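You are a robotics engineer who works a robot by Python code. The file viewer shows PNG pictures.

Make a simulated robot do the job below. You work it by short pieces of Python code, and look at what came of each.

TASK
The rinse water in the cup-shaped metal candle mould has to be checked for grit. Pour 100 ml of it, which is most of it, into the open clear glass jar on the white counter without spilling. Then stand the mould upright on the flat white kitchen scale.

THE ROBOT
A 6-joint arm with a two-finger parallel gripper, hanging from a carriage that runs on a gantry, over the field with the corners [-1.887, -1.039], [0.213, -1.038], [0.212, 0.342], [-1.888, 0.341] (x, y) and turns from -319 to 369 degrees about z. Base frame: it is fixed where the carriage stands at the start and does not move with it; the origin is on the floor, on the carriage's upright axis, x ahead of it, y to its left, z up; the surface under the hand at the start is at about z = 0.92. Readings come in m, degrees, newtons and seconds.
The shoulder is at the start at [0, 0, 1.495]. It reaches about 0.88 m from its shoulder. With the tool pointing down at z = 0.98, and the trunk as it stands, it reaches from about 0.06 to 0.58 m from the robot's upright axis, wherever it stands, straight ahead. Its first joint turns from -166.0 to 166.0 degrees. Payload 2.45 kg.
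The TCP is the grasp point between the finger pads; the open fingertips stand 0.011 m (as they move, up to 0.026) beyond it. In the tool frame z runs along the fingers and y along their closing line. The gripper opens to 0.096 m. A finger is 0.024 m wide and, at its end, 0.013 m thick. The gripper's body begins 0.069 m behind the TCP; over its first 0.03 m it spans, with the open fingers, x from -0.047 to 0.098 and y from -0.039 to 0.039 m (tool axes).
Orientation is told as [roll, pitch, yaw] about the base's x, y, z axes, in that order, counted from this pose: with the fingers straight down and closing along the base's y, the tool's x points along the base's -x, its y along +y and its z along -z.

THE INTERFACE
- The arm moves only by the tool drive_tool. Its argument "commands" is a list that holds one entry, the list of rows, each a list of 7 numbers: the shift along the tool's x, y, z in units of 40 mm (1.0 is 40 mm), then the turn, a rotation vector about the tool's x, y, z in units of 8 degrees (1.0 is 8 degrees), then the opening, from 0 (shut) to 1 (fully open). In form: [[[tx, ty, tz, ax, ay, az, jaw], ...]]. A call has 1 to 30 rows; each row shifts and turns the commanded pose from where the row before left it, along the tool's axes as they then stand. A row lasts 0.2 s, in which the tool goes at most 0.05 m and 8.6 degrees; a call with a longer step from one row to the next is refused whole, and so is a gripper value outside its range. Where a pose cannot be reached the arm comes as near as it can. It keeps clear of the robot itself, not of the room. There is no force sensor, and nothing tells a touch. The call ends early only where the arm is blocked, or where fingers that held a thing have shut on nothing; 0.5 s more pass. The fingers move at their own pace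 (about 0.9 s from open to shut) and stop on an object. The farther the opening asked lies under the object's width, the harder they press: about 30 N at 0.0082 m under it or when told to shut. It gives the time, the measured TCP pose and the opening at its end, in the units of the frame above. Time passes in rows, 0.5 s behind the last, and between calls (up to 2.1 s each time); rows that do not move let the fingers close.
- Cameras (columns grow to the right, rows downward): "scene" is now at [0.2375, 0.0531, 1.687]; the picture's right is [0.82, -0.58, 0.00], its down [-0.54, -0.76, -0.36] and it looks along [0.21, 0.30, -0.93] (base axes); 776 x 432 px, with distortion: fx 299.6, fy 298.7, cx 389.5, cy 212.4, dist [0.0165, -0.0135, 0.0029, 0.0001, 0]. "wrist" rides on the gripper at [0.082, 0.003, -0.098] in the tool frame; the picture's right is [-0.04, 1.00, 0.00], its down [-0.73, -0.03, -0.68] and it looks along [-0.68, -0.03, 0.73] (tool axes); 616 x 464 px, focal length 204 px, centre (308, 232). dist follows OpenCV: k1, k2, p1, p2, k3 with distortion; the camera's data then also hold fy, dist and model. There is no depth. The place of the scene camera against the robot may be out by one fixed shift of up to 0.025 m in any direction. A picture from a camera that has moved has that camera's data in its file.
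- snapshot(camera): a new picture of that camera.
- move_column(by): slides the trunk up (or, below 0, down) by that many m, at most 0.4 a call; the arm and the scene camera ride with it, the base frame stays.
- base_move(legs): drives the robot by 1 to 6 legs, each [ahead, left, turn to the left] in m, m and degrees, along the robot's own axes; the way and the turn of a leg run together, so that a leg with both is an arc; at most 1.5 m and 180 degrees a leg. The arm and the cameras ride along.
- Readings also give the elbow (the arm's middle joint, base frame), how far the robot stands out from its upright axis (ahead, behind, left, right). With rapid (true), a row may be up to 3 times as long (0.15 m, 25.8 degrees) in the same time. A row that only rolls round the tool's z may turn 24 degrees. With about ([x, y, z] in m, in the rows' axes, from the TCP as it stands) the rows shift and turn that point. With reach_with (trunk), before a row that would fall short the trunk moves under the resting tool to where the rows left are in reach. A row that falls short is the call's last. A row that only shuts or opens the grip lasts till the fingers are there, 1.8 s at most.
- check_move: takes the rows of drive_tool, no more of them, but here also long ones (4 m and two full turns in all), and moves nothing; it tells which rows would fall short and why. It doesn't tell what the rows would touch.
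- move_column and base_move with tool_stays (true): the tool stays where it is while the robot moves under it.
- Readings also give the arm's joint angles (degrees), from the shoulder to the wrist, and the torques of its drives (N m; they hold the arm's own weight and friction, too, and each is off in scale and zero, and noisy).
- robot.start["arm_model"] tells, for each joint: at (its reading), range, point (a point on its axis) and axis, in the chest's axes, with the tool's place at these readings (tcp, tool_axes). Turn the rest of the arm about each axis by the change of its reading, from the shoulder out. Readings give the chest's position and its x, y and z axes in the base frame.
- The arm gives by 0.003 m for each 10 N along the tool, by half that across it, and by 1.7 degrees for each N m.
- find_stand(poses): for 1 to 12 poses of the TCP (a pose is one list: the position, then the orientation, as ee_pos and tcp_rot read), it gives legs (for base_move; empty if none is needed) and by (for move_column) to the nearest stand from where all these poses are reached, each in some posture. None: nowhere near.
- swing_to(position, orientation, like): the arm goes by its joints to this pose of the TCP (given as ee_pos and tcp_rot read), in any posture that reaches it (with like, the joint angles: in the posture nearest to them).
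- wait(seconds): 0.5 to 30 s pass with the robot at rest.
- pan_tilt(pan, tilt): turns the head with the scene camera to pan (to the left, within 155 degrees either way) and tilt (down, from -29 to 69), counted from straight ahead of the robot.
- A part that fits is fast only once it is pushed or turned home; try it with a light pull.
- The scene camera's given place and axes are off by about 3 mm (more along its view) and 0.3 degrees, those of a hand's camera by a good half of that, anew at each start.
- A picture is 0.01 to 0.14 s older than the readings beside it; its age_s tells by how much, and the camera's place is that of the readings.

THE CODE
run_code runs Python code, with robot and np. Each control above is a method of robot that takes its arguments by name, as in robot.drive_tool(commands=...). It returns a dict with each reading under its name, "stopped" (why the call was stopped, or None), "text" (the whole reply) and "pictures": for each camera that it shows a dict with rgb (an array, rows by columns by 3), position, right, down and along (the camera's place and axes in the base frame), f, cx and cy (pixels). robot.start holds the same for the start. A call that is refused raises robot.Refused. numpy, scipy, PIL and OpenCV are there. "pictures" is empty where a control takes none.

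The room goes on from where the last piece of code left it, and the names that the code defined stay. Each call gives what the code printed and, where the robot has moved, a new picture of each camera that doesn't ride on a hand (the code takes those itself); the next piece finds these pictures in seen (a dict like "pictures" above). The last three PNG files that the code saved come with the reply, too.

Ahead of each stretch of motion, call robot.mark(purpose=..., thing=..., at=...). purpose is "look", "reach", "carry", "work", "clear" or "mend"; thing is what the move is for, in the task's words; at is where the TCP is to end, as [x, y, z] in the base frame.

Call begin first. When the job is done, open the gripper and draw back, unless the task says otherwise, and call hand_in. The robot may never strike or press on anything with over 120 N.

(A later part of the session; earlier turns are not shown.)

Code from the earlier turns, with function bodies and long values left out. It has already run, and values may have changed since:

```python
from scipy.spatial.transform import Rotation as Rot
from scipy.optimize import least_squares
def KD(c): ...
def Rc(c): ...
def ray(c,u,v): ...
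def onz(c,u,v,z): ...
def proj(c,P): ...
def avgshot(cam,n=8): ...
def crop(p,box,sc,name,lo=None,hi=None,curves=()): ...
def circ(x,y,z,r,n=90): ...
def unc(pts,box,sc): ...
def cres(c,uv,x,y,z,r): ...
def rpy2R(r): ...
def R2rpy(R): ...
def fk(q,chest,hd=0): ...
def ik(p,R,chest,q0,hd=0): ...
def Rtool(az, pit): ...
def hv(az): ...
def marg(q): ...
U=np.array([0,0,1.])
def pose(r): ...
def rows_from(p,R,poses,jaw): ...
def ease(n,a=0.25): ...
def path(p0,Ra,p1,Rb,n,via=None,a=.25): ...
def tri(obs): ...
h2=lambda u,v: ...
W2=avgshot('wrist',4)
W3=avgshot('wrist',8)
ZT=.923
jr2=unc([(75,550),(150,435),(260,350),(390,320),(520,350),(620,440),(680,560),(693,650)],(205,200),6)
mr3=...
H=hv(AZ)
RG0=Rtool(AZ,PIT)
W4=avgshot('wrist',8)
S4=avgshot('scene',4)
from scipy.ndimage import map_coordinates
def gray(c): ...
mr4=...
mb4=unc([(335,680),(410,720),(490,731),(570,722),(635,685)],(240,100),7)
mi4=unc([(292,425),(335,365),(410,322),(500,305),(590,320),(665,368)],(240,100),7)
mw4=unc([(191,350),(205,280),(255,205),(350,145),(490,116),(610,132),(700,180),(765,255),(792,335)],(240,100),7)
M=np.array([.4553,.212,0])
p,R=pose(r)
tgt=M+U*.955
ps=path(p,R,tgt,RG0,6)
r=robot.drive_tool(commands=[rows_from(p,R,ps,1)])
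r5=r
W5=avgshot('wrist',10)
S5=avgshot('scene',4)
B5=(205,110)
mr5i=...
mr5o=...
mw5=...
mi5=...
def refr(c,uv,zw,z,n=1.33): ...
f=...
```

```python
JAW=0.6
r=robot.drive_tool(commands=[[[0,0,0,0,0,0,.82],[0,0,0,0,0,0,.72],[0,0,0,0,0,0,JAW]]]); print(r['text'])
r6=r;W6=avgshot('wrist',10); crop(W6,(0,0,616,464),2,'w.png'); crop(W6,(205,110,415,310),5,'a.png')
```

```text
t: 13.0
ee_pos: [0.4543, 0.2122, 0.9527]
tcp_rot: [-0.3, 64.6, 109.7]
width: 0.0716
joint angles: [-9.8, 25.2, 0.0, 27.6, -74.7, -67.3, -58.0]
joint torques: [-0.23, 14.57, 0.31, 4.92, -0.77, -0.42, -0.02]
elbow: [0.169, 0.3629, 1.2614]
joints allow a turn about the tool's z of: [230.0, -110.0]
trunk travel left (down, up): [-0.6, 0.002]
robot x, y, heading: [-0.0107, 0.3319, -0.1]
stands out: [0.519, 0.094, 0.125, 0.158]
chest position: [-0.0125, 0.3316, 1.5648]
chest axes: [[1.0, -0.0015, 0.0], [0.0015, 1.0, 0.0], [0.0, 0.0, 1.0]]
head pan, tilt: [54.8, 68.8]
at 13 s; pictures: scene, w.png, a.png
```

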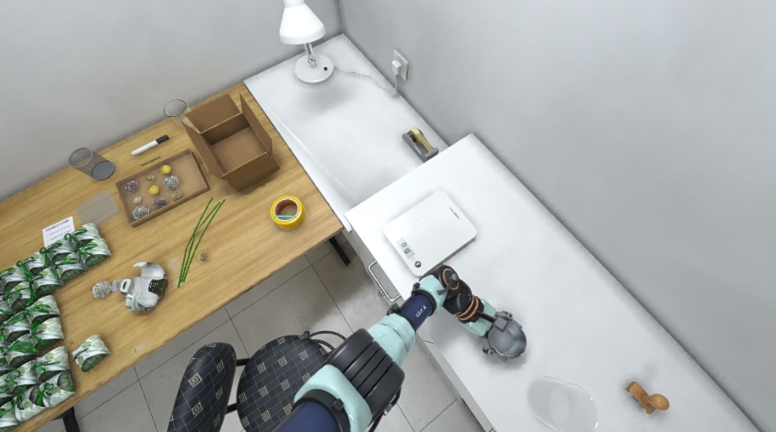

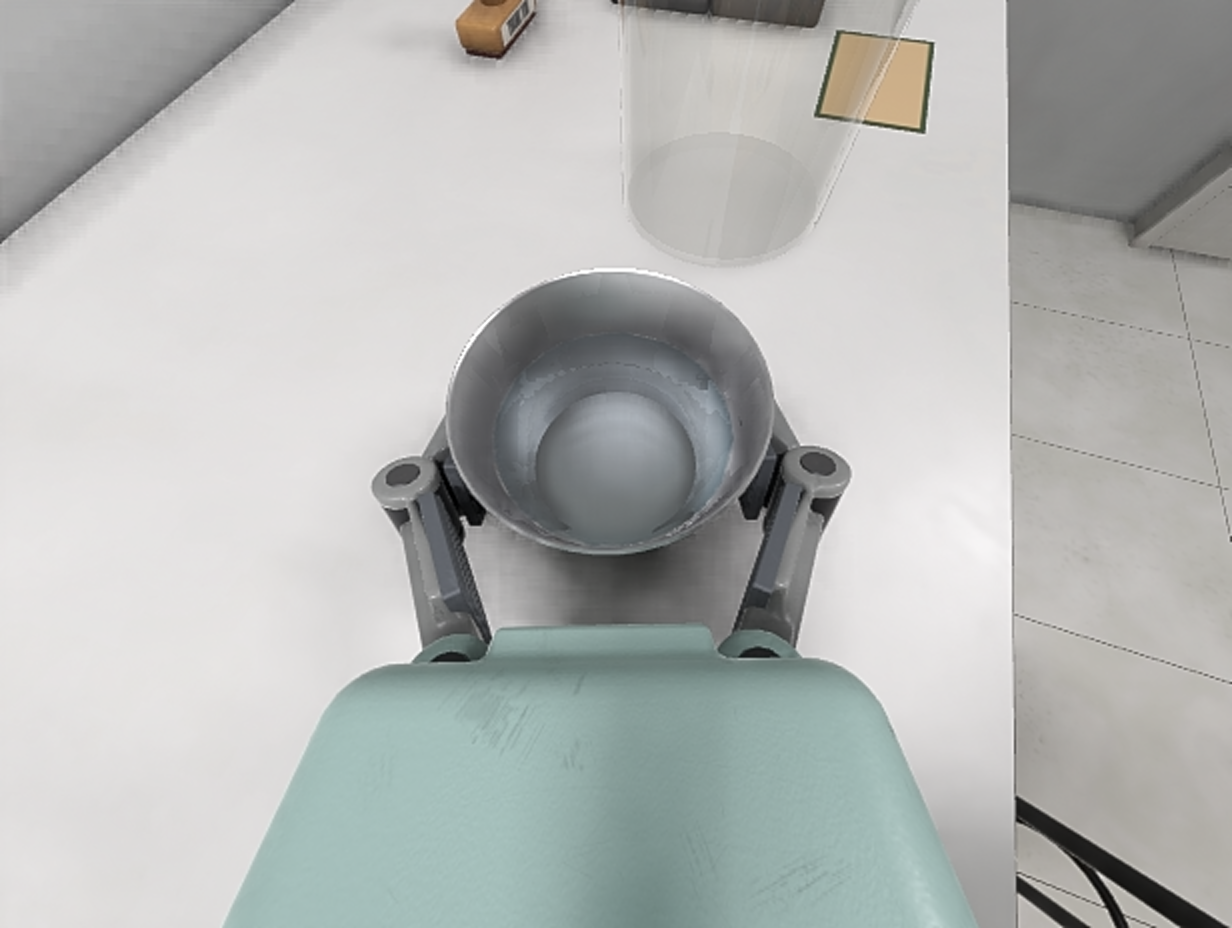

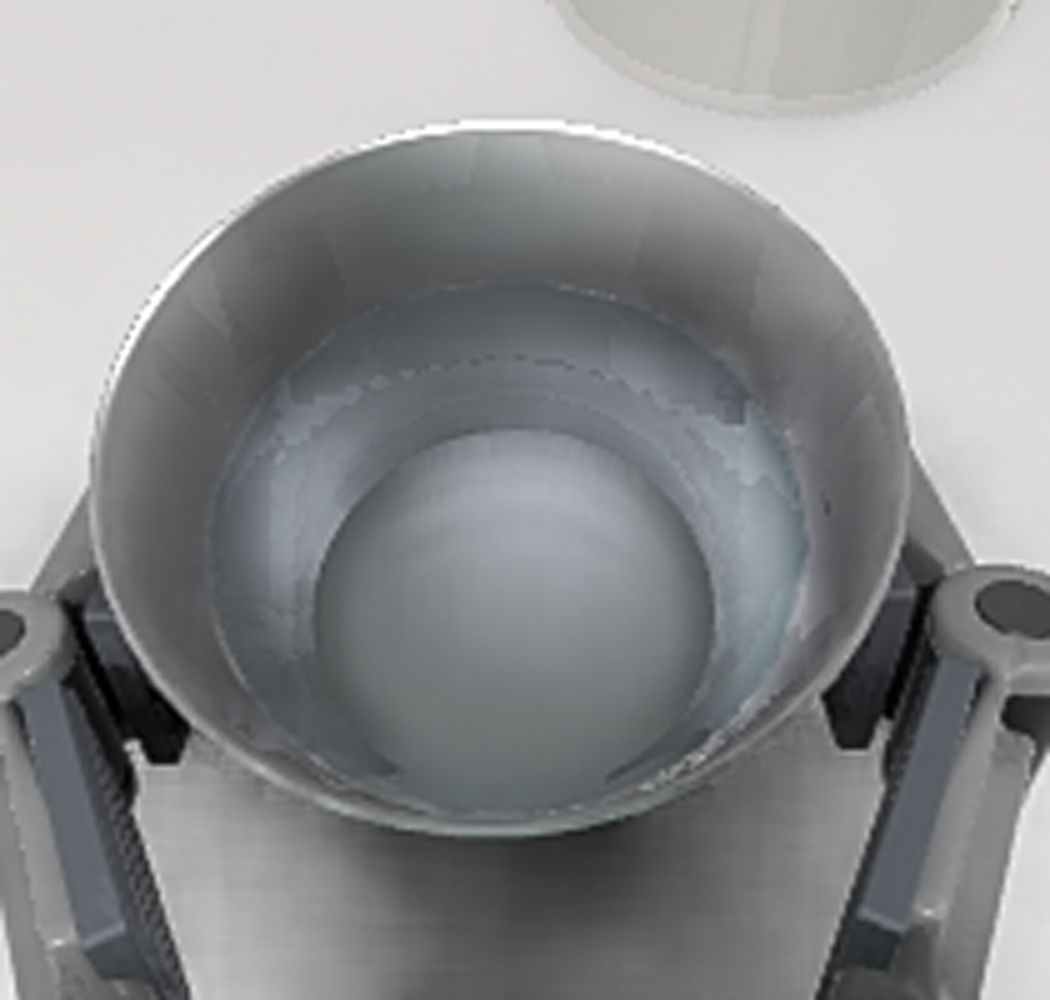

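```python
jb5=unc([(555,5),(610,62),(700,104),(800,118),(890,102),(965,62),(1018,8)],B5,5)
print(least_squares(lambda p:cres(W5,jb5,p[0],p[1],ZT,p[2]),[.45,.05,.05]).x)
print(least_squares(lambda p:cres(W2,jr2,p[0],p[1],1.025,p[2]),[.45,.05,.05]).x)
pg,Rg=pose(r6)
C0=np.array([.4552,.2132,.983])           # rim centre at the grasp
Fm=np.c_[H,np.cross(U,H),U]               # mould axes: x = pouring direction
c_t=Rg.T@(C0-pg); F_t=Rg.T@Fm
def vol(th,h0,rt=.0387,rb=.0284,D=.058):
    # water below plane: z*cos(th) - x*sin(th) < h0  (origin rim centre)
    z=-(np.arange(2000)+.5)/2000*D; rr=rt+(rt-rb)*z/D; t=np.radians(max(th,1e-3))
    a=np.clip((z*np.cos(t)-h0)/np.sin(t)/rr,-1,1)
    return np.sum(rr**2*(np.arccos(a)-a*np.sqrt(1-a*a)))*D/2000*1e6
def vkeep(th,dh=0,rt=.0387,**k): return vol(th,-rt*np.sin(np.radians(th))+dh,rt=rt,**k)
print(vol(0,-.0192),vol(0,-.02),vol(0,0))
for th in range(20,80,4): print(th,round(vkeep(th),1),round(vkeep(th,.002),1))
J=np.array([.4535,.051,0]); ZJ=1.026
def Fth(th): return Fm@Rot.from_euler('y',th,degrees=True).as_matrix()
def tcp_for(C,F): R=F@F_t.T; return C-R@c_t,R
def pourpose(th):
    F=Fth(th); s=np.interp(th,[0,25,65],[-.035,-.016,-.008])
    drop=(F@np.array([.04,0,0]))[2]-(F@np.array([.031,0,-.061]))[2]
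    lip=J+s*H+U*(ZJ+.011+max(drop,0))
    return tcp_for(lip-F@np.array([.04,0,0]),F)
MP=np.vstack([circ(0,0,-.061*t,.040-.009*t,48) for t in np.linspace(0,1,13)]+[circ(0,0,-.061,a,32) for a in (.008,.016,.024)])
def clear(p,R):
    P=(p+R@c_t)+MP@(R@F_t).T; rho=np.hypot(P[:,0]-J[0],P[:,1]-J[1])
    return np.min(np.hypot(rho-.0485,np.maximum(P[:,2]-ZJ,0)))-.0015
q=np.array(r['joint angles'])
for th in range(0,76,10):
    pp,RR=pourpose(th); q,e=ik(pp,RR,r['chest position'],q); print(th,pp,q.round(0),round(e,4),round(clear(pp,RR),4))
p1,R1=pourpose(8)
ps=path(pg,Rg,p1,R1,15,via=pg+[0,-.005,.125],a=.4)
print([round(clear(*a),3) for a in ps])
```

```text
[0.4546 0.0498 0.0497]
[0.4558 0.0535 0.0499]
124.10441269264231 120.94030917227722 206.70961242827985
20 146.4 155.1
24 134.4 143.2
28 122.2 131.0
32 109.6 118.5
36 96.5 105.6
40 82.8 92.0
44 68.6 77.8
48 55.5 64.1
52 43.9 51.8
56 33.8 41.0
60 25.0 31.5
64 17.5 23.2
68 11.1 16.1
72 5.9 10.1
76 2.0 5.3
0 [0.4269 0.1205 1.0677] [  4.   5.   0.  81. -64. -67. -97.] 0.0 0.0095
10 [0.428  0.1177 1.0725] [   7.    6.    0.   87.  -50.  -71. -109.] 0.0 0.0096
20 [0.4294 0.1137 1.0762] [  10.    9.    0.   91.  -38.  -76. -119.] 0.0 0.0095
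30 [0.4304 0.111  1.0788] [  14.   12.    0.   92.  -28.  -83. -126.] 0.0 0.0105
40 [0.431  0.1095 1.08  ] [  18.   16.    0.   90.  -19.  -90. -131.] 0.0 0.0138
50 [0.432  0.1065 1.08  ] [  22.   20.    0.   86.  -11.  -96. -134.] 0.0 0.0158
60 [0.4336 0.1022 1.0786] [  26.   25.    0.   79.   -3. -101. -136.] 0.0 0.0154
70 [0.4353 0.0975 1.076 ] [  29.   31.    0.   68.    4. -104. -138.] 0.0 0.0134
[np.float64(0.072), np.float64(0.072), np.float64(0.07), np.float64(0.068), np.float64(0.065), np.float64(0.062), np.float64(0.057), np.float64(0.049), np.float64(0.04), np.float64(0.029), np.float64(0.02), np.float64(0.014), np.float64(0.01), np.float64(0.01), np.float64(0.01)]
at 13 s; pictures: none, as the robot has not moved
```

```python
cmd=(pg,Rg)
def go(ps,jaw=None):
    global cmd,r
    r=robot.drive_tool(commands=[rows_from(*cmd,ps,JAW if jaw is None else jaw)]); cmd=ps[-1]
    p,R=pose(r); print('t',r['t'],'stopped',r['stopped'],'pos',p,'err',p-cmd[0],np.degrees(Rot.from_matrix(R@cmd[1].T).as_rotvec()).round(2),'w',r['width'],r['joint angles'])
p1,R1=pourpose(12)
robot.mark(purpose='carry',thing='candle mould to the glass jar',at=p1.tolist())
ps=path(pg,Rg,p1,R1,16,via=pg+[0,-.005,.13],a=.45)
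go(ps)
r7=r;W7=avgshot('wrist',10); crop(W7,(0,0,616,464),2,'w.png',curves=[circ(J[0],J[1],ZJ,.0497)]); crop(W7,(205,110,415,310),5,'a.png')
```

```text
t 16.7 stopped None pos [0.4281 0.1182 1.0741] err [-0.0001  0.0012  0.0008] [-0.49 -0.11  0.03] w 0.0716 [7.1, 6.5, 0.0, 88.4, -48.5, -71.7, -111.1]
at 18 s; pictures: scene, w.png, a.png
```

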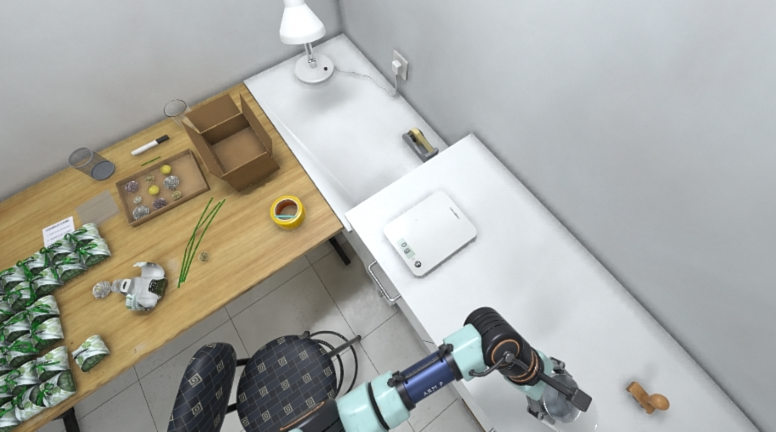

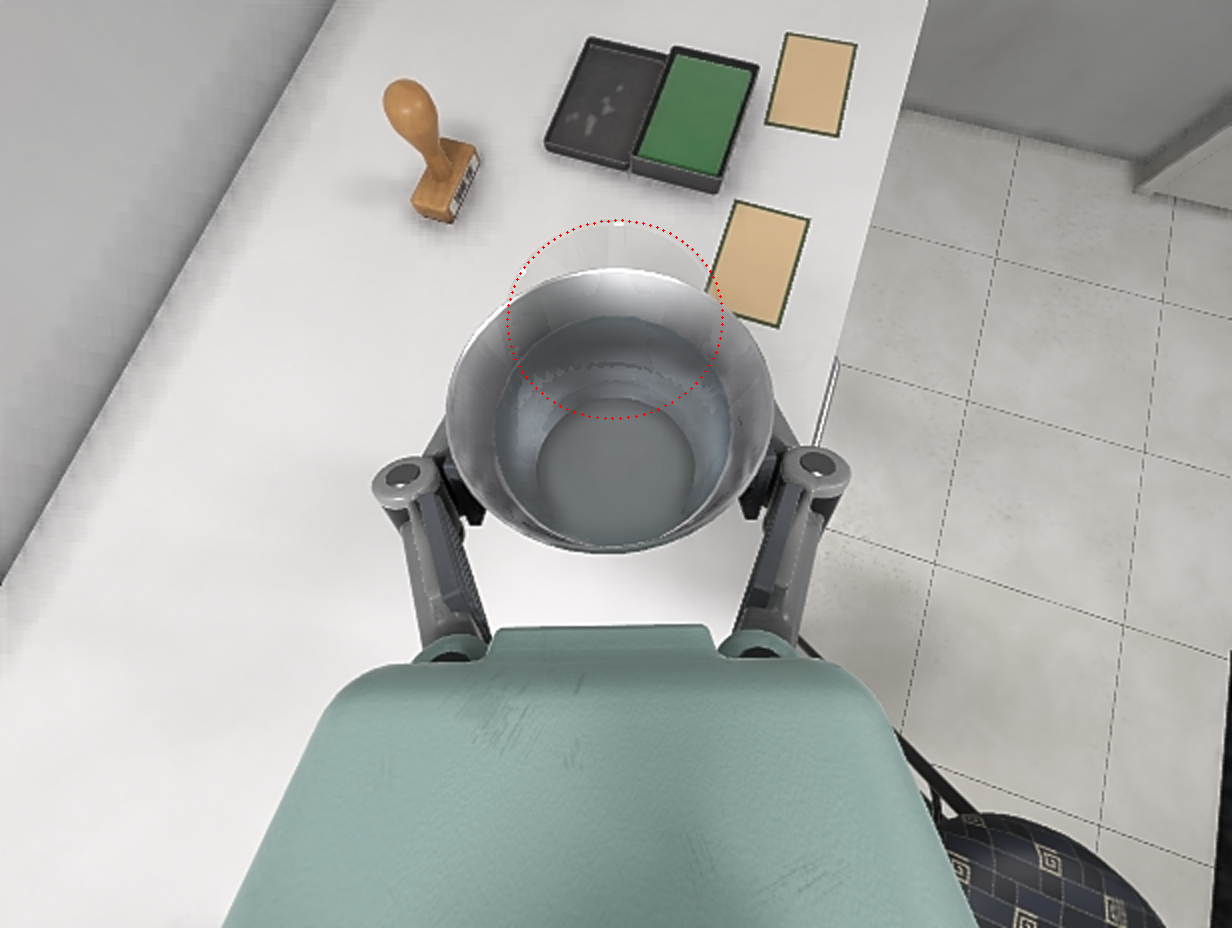

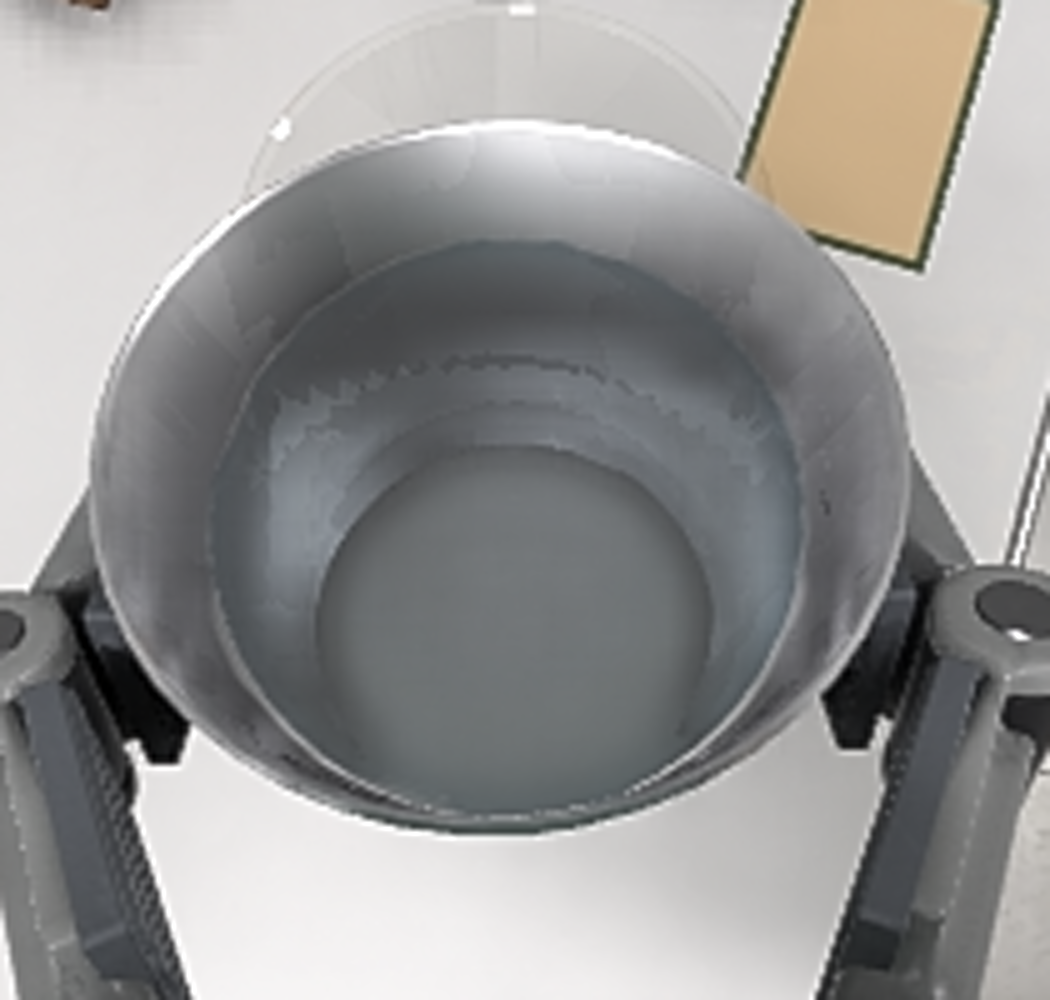

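```python
def pourpose(th):
    F=Fth(th); s=np.interp(th,[0,12,27,60],[-.035,-.0259,-.007,.003])
    drop=(F@np.array([.04,0,0]))[2]-(F@np.array([.031,0,-.061]))[2]
    lip=J+s*H+U*(ZJ+np.interp(th,[12,27],[.011,.008])+max(drop,0))
    return tcp_for(lip-F@np.array([.04,0,0]),F)
ths=np.r_[13,15,17.5,20,22.3,24.3,26,np.linspace(27.4,54.3,22),55]
ps=[pourpose(t) for t in ths]; print(len(ps),min(clear(*a) for a in ps))
chk=robot.check_move(commands=[rows_from(*cmd,ps,JAW)])['text'];print(chk); assert 'every row' in chk
robot.mark(purpose='work',thing='pour rinse water from the candle mould into the glass jar',at=pourpose(62)[0].tolist())
go(ps)
Wa=robot.snapshot(camera='wrist')['pictures']['wrist']; crop(Wa,(0,0,616,464),2,'w.png')
```

```text
30 0.006502917233532798
every row is in reach
t 23.8 stopped None pos [0.437  0.0941 1.0779] err [0.0003 0.0004 0.0014] [-0.45 -0.22 -0.06] w 0.0716 [24.9, 23.7, 0.0, 80.7, -7.1, -97.1, -136.2]
at 24 s; pictures: scene, w.png
```

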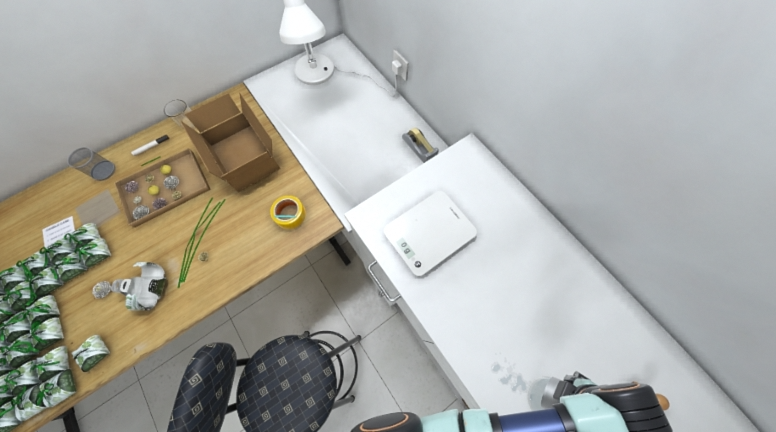

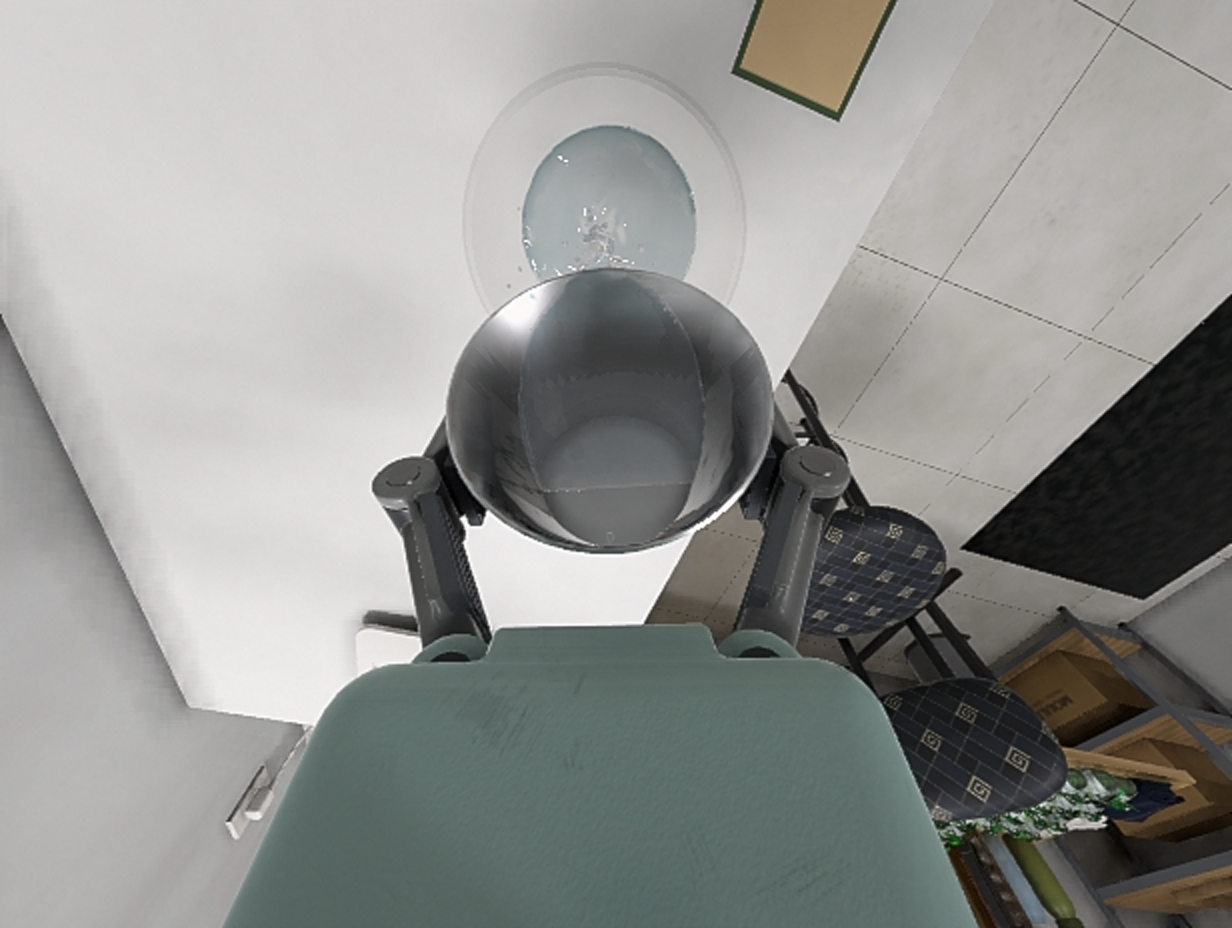

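```python
r8=r;W8=avgshot('wrist',8); crop(W8,(0,0,616,464),2,'w.png'); crop(W8,(205,110,415,310),5,'a.png'); crop(W8,(205,20,415,220),5,'b.png',100,240)
```

```text
at 29 s; pictures: w.png, a.png, b.png
```

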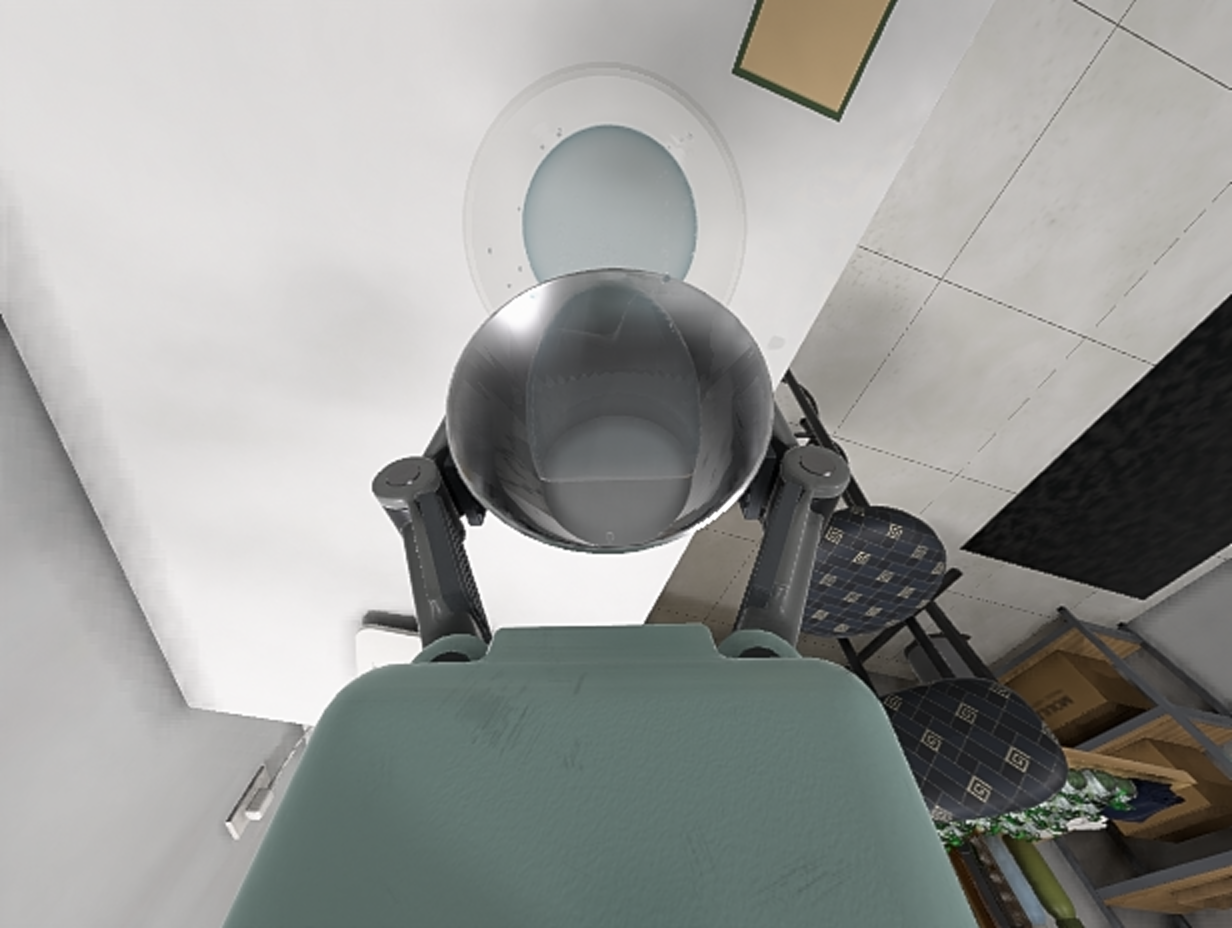

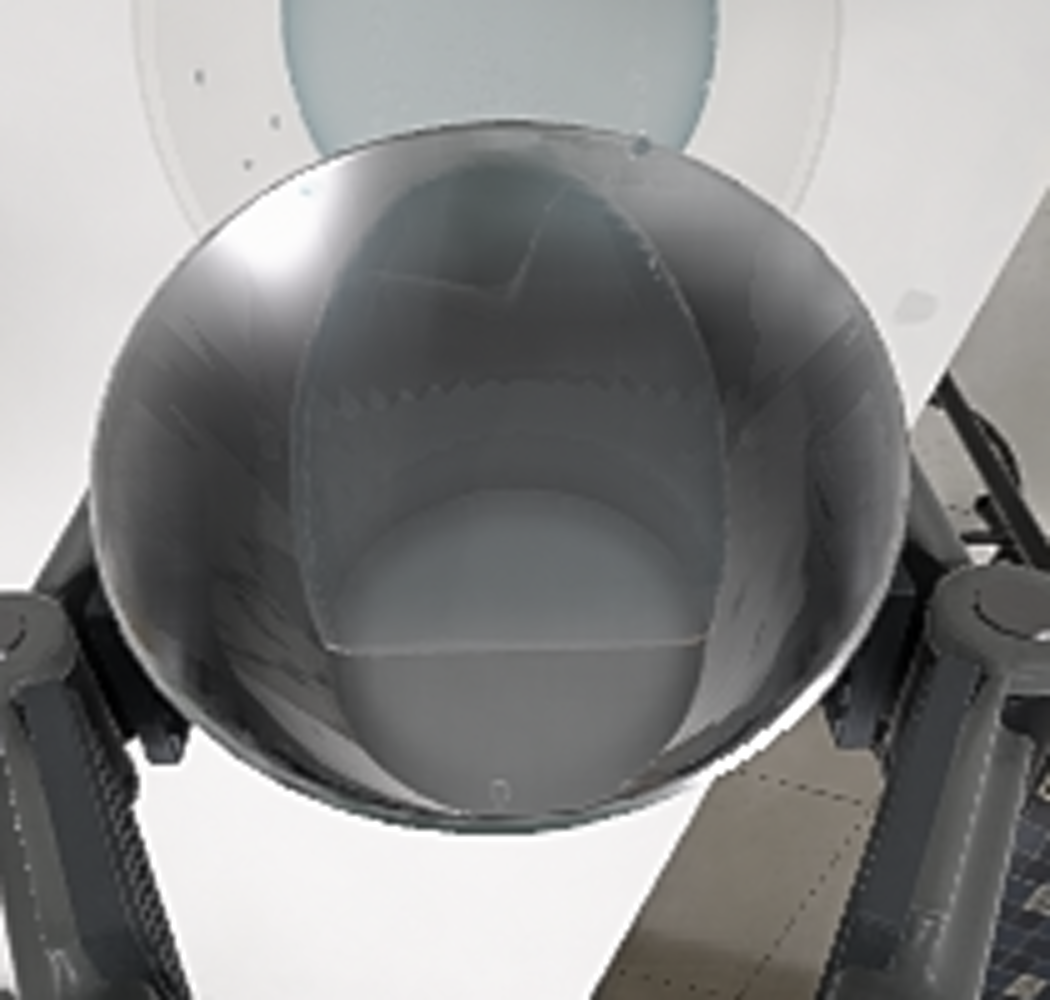

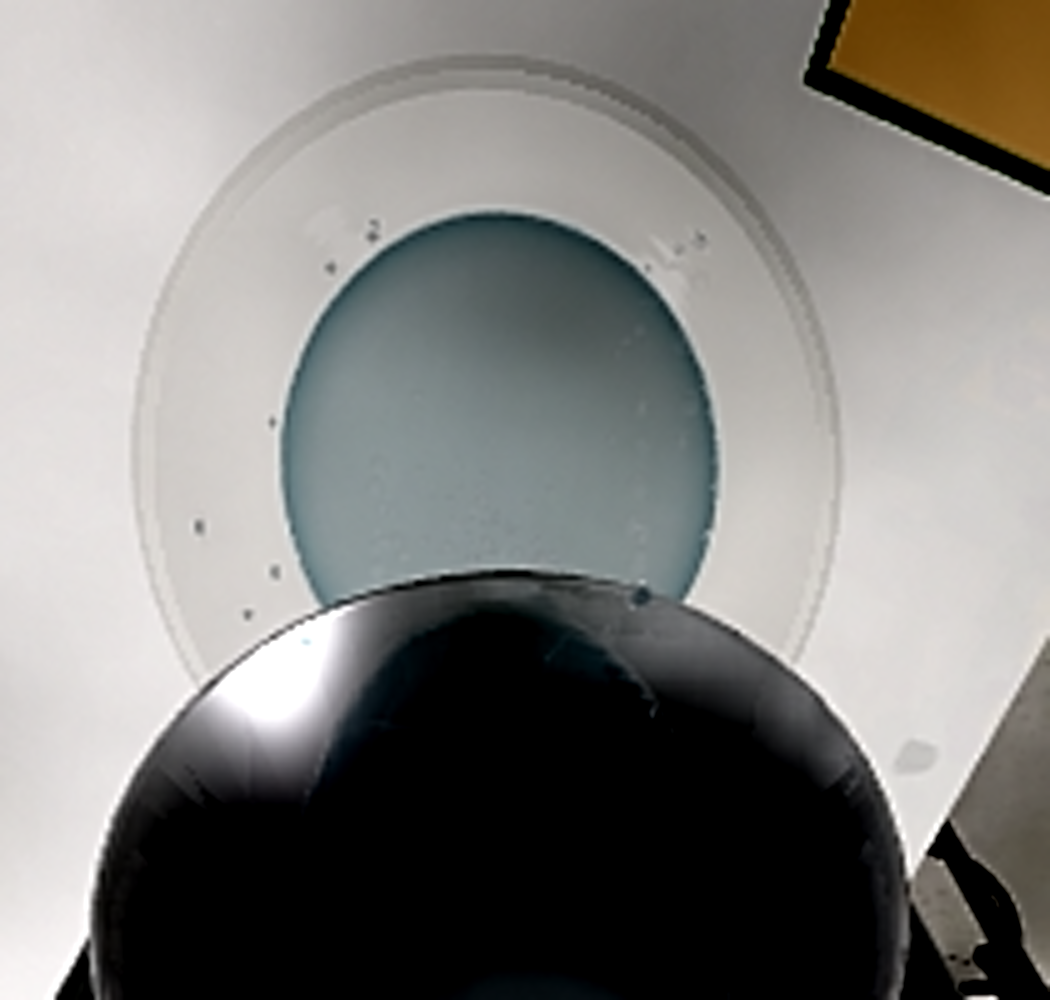

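```python
Sprev=seen['scene']
S8=avgshot('scene',6)
crop(Sprev,(470,340,610,432),8,'a.png',120,240);crop(S8,(470,340,610,432),8,'b.png',120,240)
for uv in [(497,367),(520,385),(505,380)]: print(onz(S8,*uv,.918)+[.009,.002,0])
print(onz(W8,*h2(776,343),ZT))
W9=avgshot('wrist',6); crop(W9,(205,110,415,310),6,'c.png',30,170)
```

```text
[0.403  0.1622 0.918 ]
[0.4221 0.1011 0.918 ]
[0.3996 0.13   0.918 ]
[0.3353 0.0773 0.923 ]
at 30 s; pictures: a.png, b.png, c.png
```

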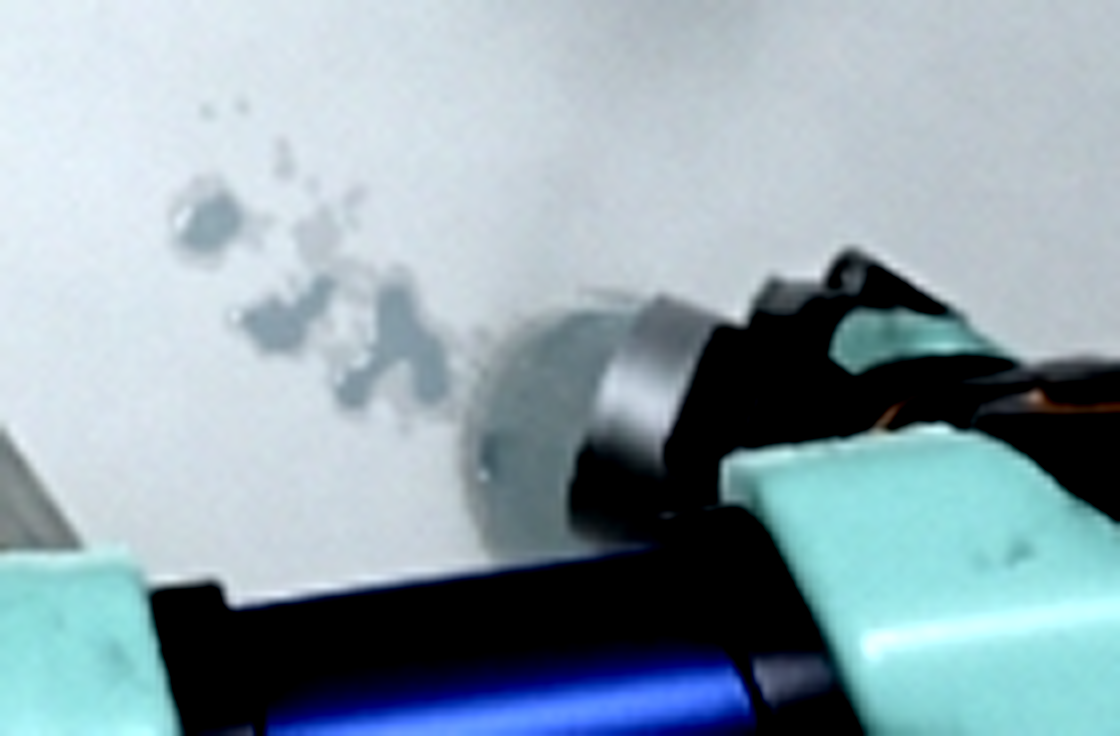

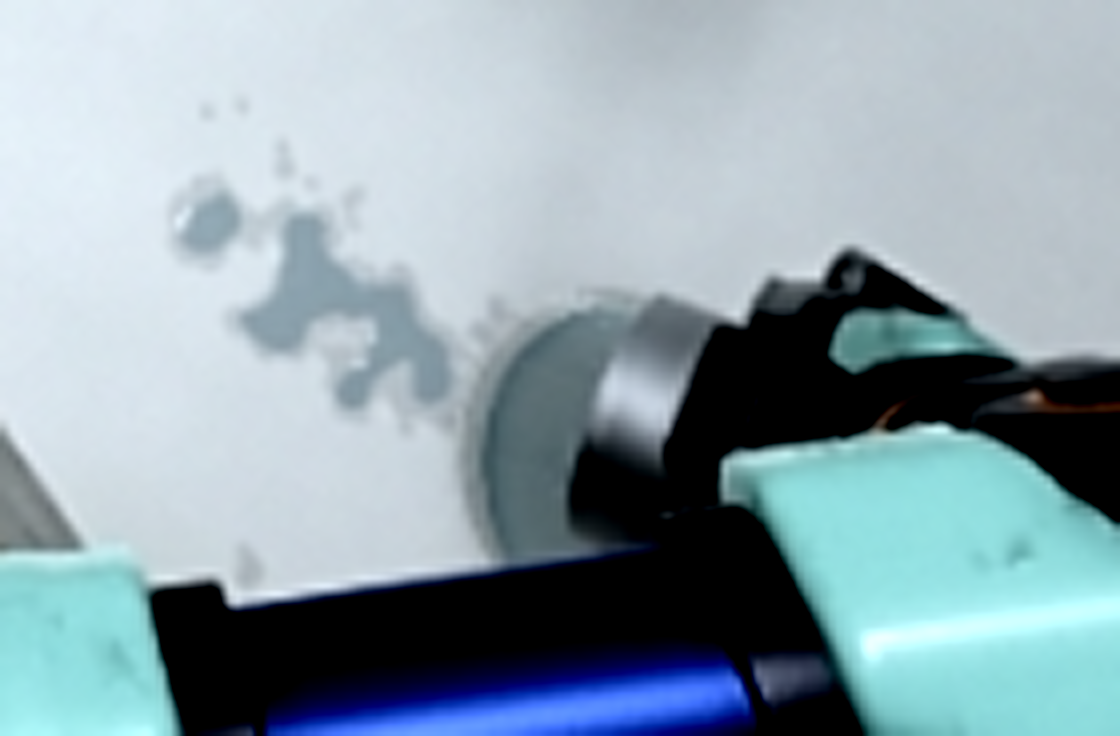

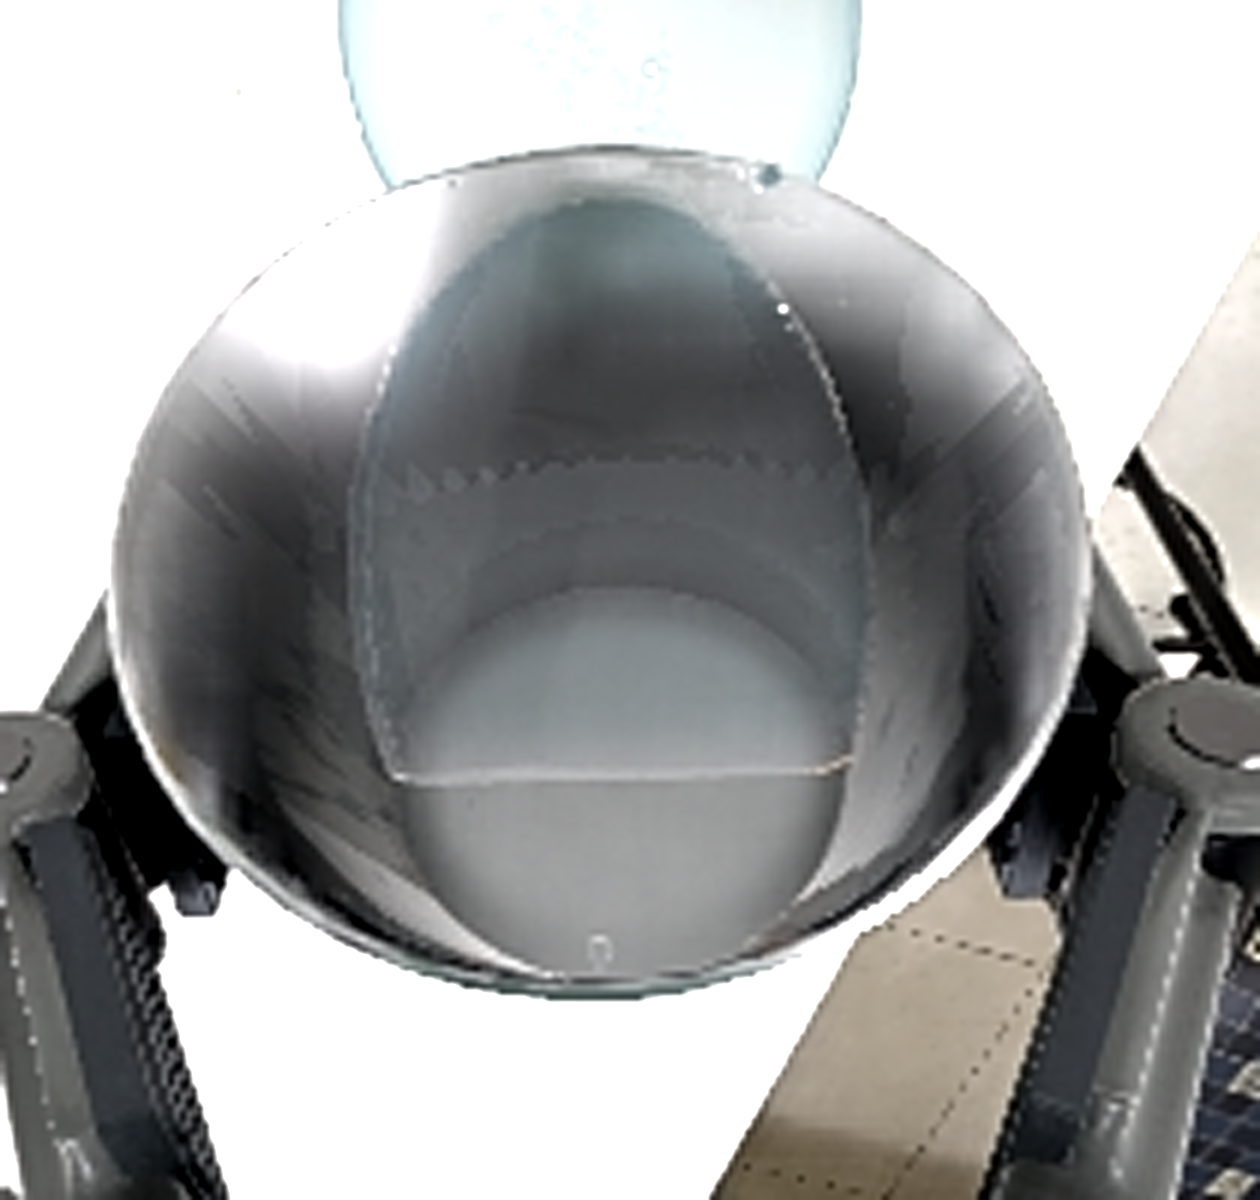

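```python
def camM(c,rr):
    p,R=pose(rr); C=p+R@c_t; F=R@F_t; d=dict(c); d['position']=F.T@(np.array(c['position'])-C)
    for k in ('right','down','along'): d[k]=F.T@np.array(c[k])
    return d,F.T@U
CM,up=camM(W9,r8); print(CM['position'],up,np.degrees(np.arccos(up[2])))
rim9=unc([(610,145),(450,171),(300,245),(180,370),(113,560),(135,730),(235,868),(400,965),(600,1001),(790,970),(960,865),(1060,730),(1092,570),(1060,400),(950,260),(820,187)],B5,6)
f=least_squares(lambda p:cres(CM,rim9,p[0],p[1],0,p[2]),[0,0,.04]);print('rim',f.x,np.std(f.fun))
fl9=unc([(403,790),(415,850),(450,905),(500,950),(760,935),(805,885),(835,830),(845,780)],B5,6)
x0,y0=f.x[:2]
f=least_squares(lambda p:cres(CM,fl9,x0,y0,p[0],p[1]),[-.058,.028]);print('floor',f.x,np.std(f.fun))
for D in (.055,.058,.06): 
    f=least_squares(lambda p:cres(CM,fl9,p[0],p[1],-D,p[2]),[0,0,.028]);print(D,f.x,np.std(f.fun))
def hit(c,u,v,rt=.0387,rb=.0284,D=.058):
    d=ray(c,u,v); p=c['position']-[x0,y0,0]; t=np.linspace((0.001-p[2])/d[2],(-D-p[2])/d[2],3000); P=p+t[:,None]*d
    ins=np.hypot(P[:,0],P[:,1])<rt+(rt-rb)*P[:,2]/D
    return P[np.where(ins)[0][-1]] if ins.any() else P[0]*np.nan
wl9=unc([(620,198),(520,225),(440,295),(380,385),(352,500),(358,650),(385,750),(500,778),(630,772),(760,772),(862,710),(874,600),(858,470),(820,360),(760,275),(700,220)],B5,6)
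P=np.array([hit(CM,*a) for a in wl9]); hh=P@up; print(hh, -.0387*np.sqrt(1-up[2]**2))
th=np.degrees(np.arccos(up[2])); print('left',vol(th,hh.mean()),vol(th,hh[7:10].mean()))
C7,up7=camM(W7,r7)
wl7=unc([(520,239),(400,258),(300,325),(240,410),(212,530),(225,640),(290,745),(380,800),(510,819),(640,790),(730,725),(785,630),(803,520),(780,410),(715,320),(620,258)],B5,5)
P=np.array([hit(C7,*a) for a in wl7]); hh=P@up7; th7=np.degrees(np.arccos(up7[2])); print(th7,hh,vol(th7,np.median(hh[[0,1,2,14,15]])))
g=gray(S8)[345:415,488:530]; g0=gray(S5)[345:415,488:530]
a=np.linalg.norm(np.cross(onz(S8,510,378,.92)-onz(S8,511,378,.92),onz(S8,510,378,.92)-onz(S8,510,379,.92)))
bl=(S8['rgb'][345:395,488:527,0]); print(np.percentile(bl,[2,10,20,50,90]),a*1e6,[(t,(bl<t).sum()*a*1e6) for t in (195,200,205)])
```

```text
[-0.0531 -0.0043  0.0841] [-0.8141  0.0008  0.5807] 54.50018106276281
rim [-0.0004 -0.0003  0.0389] 0.00018975270309598747
floor [-0.0563  0.0272] 0.00019191200264131615
0.055 [-0.001  -0.0002  0.0268] 0.00014131340734442572
0.058 [ 0.0001 -0.0001  0.0274] 0.00014436107753968536
0.06 [ 0.0009 -0.0001  0.0278] 0.00014639285766988354
[-0.0336 -0.0339 -0.0336 -0.0324 -0.0317 -0.0318 -0.0327 -0.0325 -0.0328 -0.0324 -0.0338 -0.0328 -0.033  -0.033  -0.0334 -0.0333] -0.03150634157873499
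left 32.54866458448004 33.78308202892458
11.500450910290313 [-0.0208 -0.0205 -0.0209 -0.021  -0.0213 -0.0197 -0.0174 -0.0235 -0.0514 -0.0413 -0.023  -0.0223 -0.0215 -0.0207 -0.0208 -0.0206] 116.91860290801444
[182.8333 187.4833 205.1    219.75   223.6667] 5.274028643714549 [(195, np.float64(1487.2760775275028)), (200, np.float64(1729.881395138372)), (205, np.float64(2056.871171048674))]
at 30 s; pictures: none, as the robot has not moved
```

```python
def edges(c,x,y,z,rad,angs,w=3,sign=0,img=None):
    g=gray(c) if img is None else img; o=[]
    for a in np.radians(angs):
        e=np.array([np.cos(a),np.sin(a),0]); P=np.array([x,y,z])+rad*e
        u0=proj(c,P)[0]; t=proj(c,P+1e-4*np.cross(U,e))[0]-u0; t/=np.linalg.norm(t); n=np.array([t[1],-t[0]])
        if n@(proj(c,P+1e-4*e)[0]-u0)<0:n=-n
        s=np.arange(-w,w+.01,.1)
        pr=np.mean([map_coordinates(g,((u0+k*t)+s[:,None]*n).T[::-1],order=3) for k in (-1.5,0,1.5)],0)
        d=np.gradient(pr); d=np.abs(d) if sign==0 else d*sign; o.append(u0+s[np.argmax(d)]*n)
    return np.array(o)
C5,up5=camM(W5,r5); C6,up6=camM(W6,r6)
for nm,c in (('W5',C5),('W6',C6)):
    xo,yo=(-.0003,-.0008) if nm=='W5' else (0,-.0002)
    blue=c['rgb'][...,2]-c['rgb'][...,0]
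    uv=edges(c,xo,yo,-.02,.0345,np.arange(-130,131,8),3,-1,blue)
    f=least_squares(lambda p:cres(c,uv,xo,p[2],p[0],p[1]),[-.02,.034,0],loss='soft_l1',f_scale=2e-4);print(nm,'water',f.x,np.std(f.fun))
    uv=edges(c,xo,yo,-.0465,.0284,np.arange(-120,121,8),3,0)
    for n in (1.33,):
        fr=least_squares(lambda p:np.linalg.norm(refr(c,uv,f.x[0],p[0],n)-[xo,p[2]],axis=1)-p[1],[-.058,.03,0],loss='soft_l1',f_scale=2e-4);print(' floor',fr.x,np.std(fr.fun))
crop(CM,(255,190,365,285),11,'a.png',40,150,curves=[circ(0,-.0002,-.058,.0275,40)])
crop(C5,(215,125,400,290),6,'b.png',60,200,curves=[circ(-.0003,-.0008,-.0195,.0346,30),circ(-.0003,-.0008,0,.0385,30)])
crop(W4,(245,80,375,215),8,'c.png',140,235,curves=[circ(.455,.2127,.983-.0605*t,.0397-.0107*t,40) for t in (0,.33,.66,1)])
```

```text
W5 water [-0.0193  0.0347  0.    ] 0.00010507079710876382
 floor [-0.0584  0.0283  0.0001] 0.0004738664562784726
W6 water [-0.0198  0.0341  0.001 ] 0.00020022641257091714
 floor [-0.0554  0.0277  0.0011] 0.0007421489070156482
at 30 s; pictures: a.png, b.png, c.png
```

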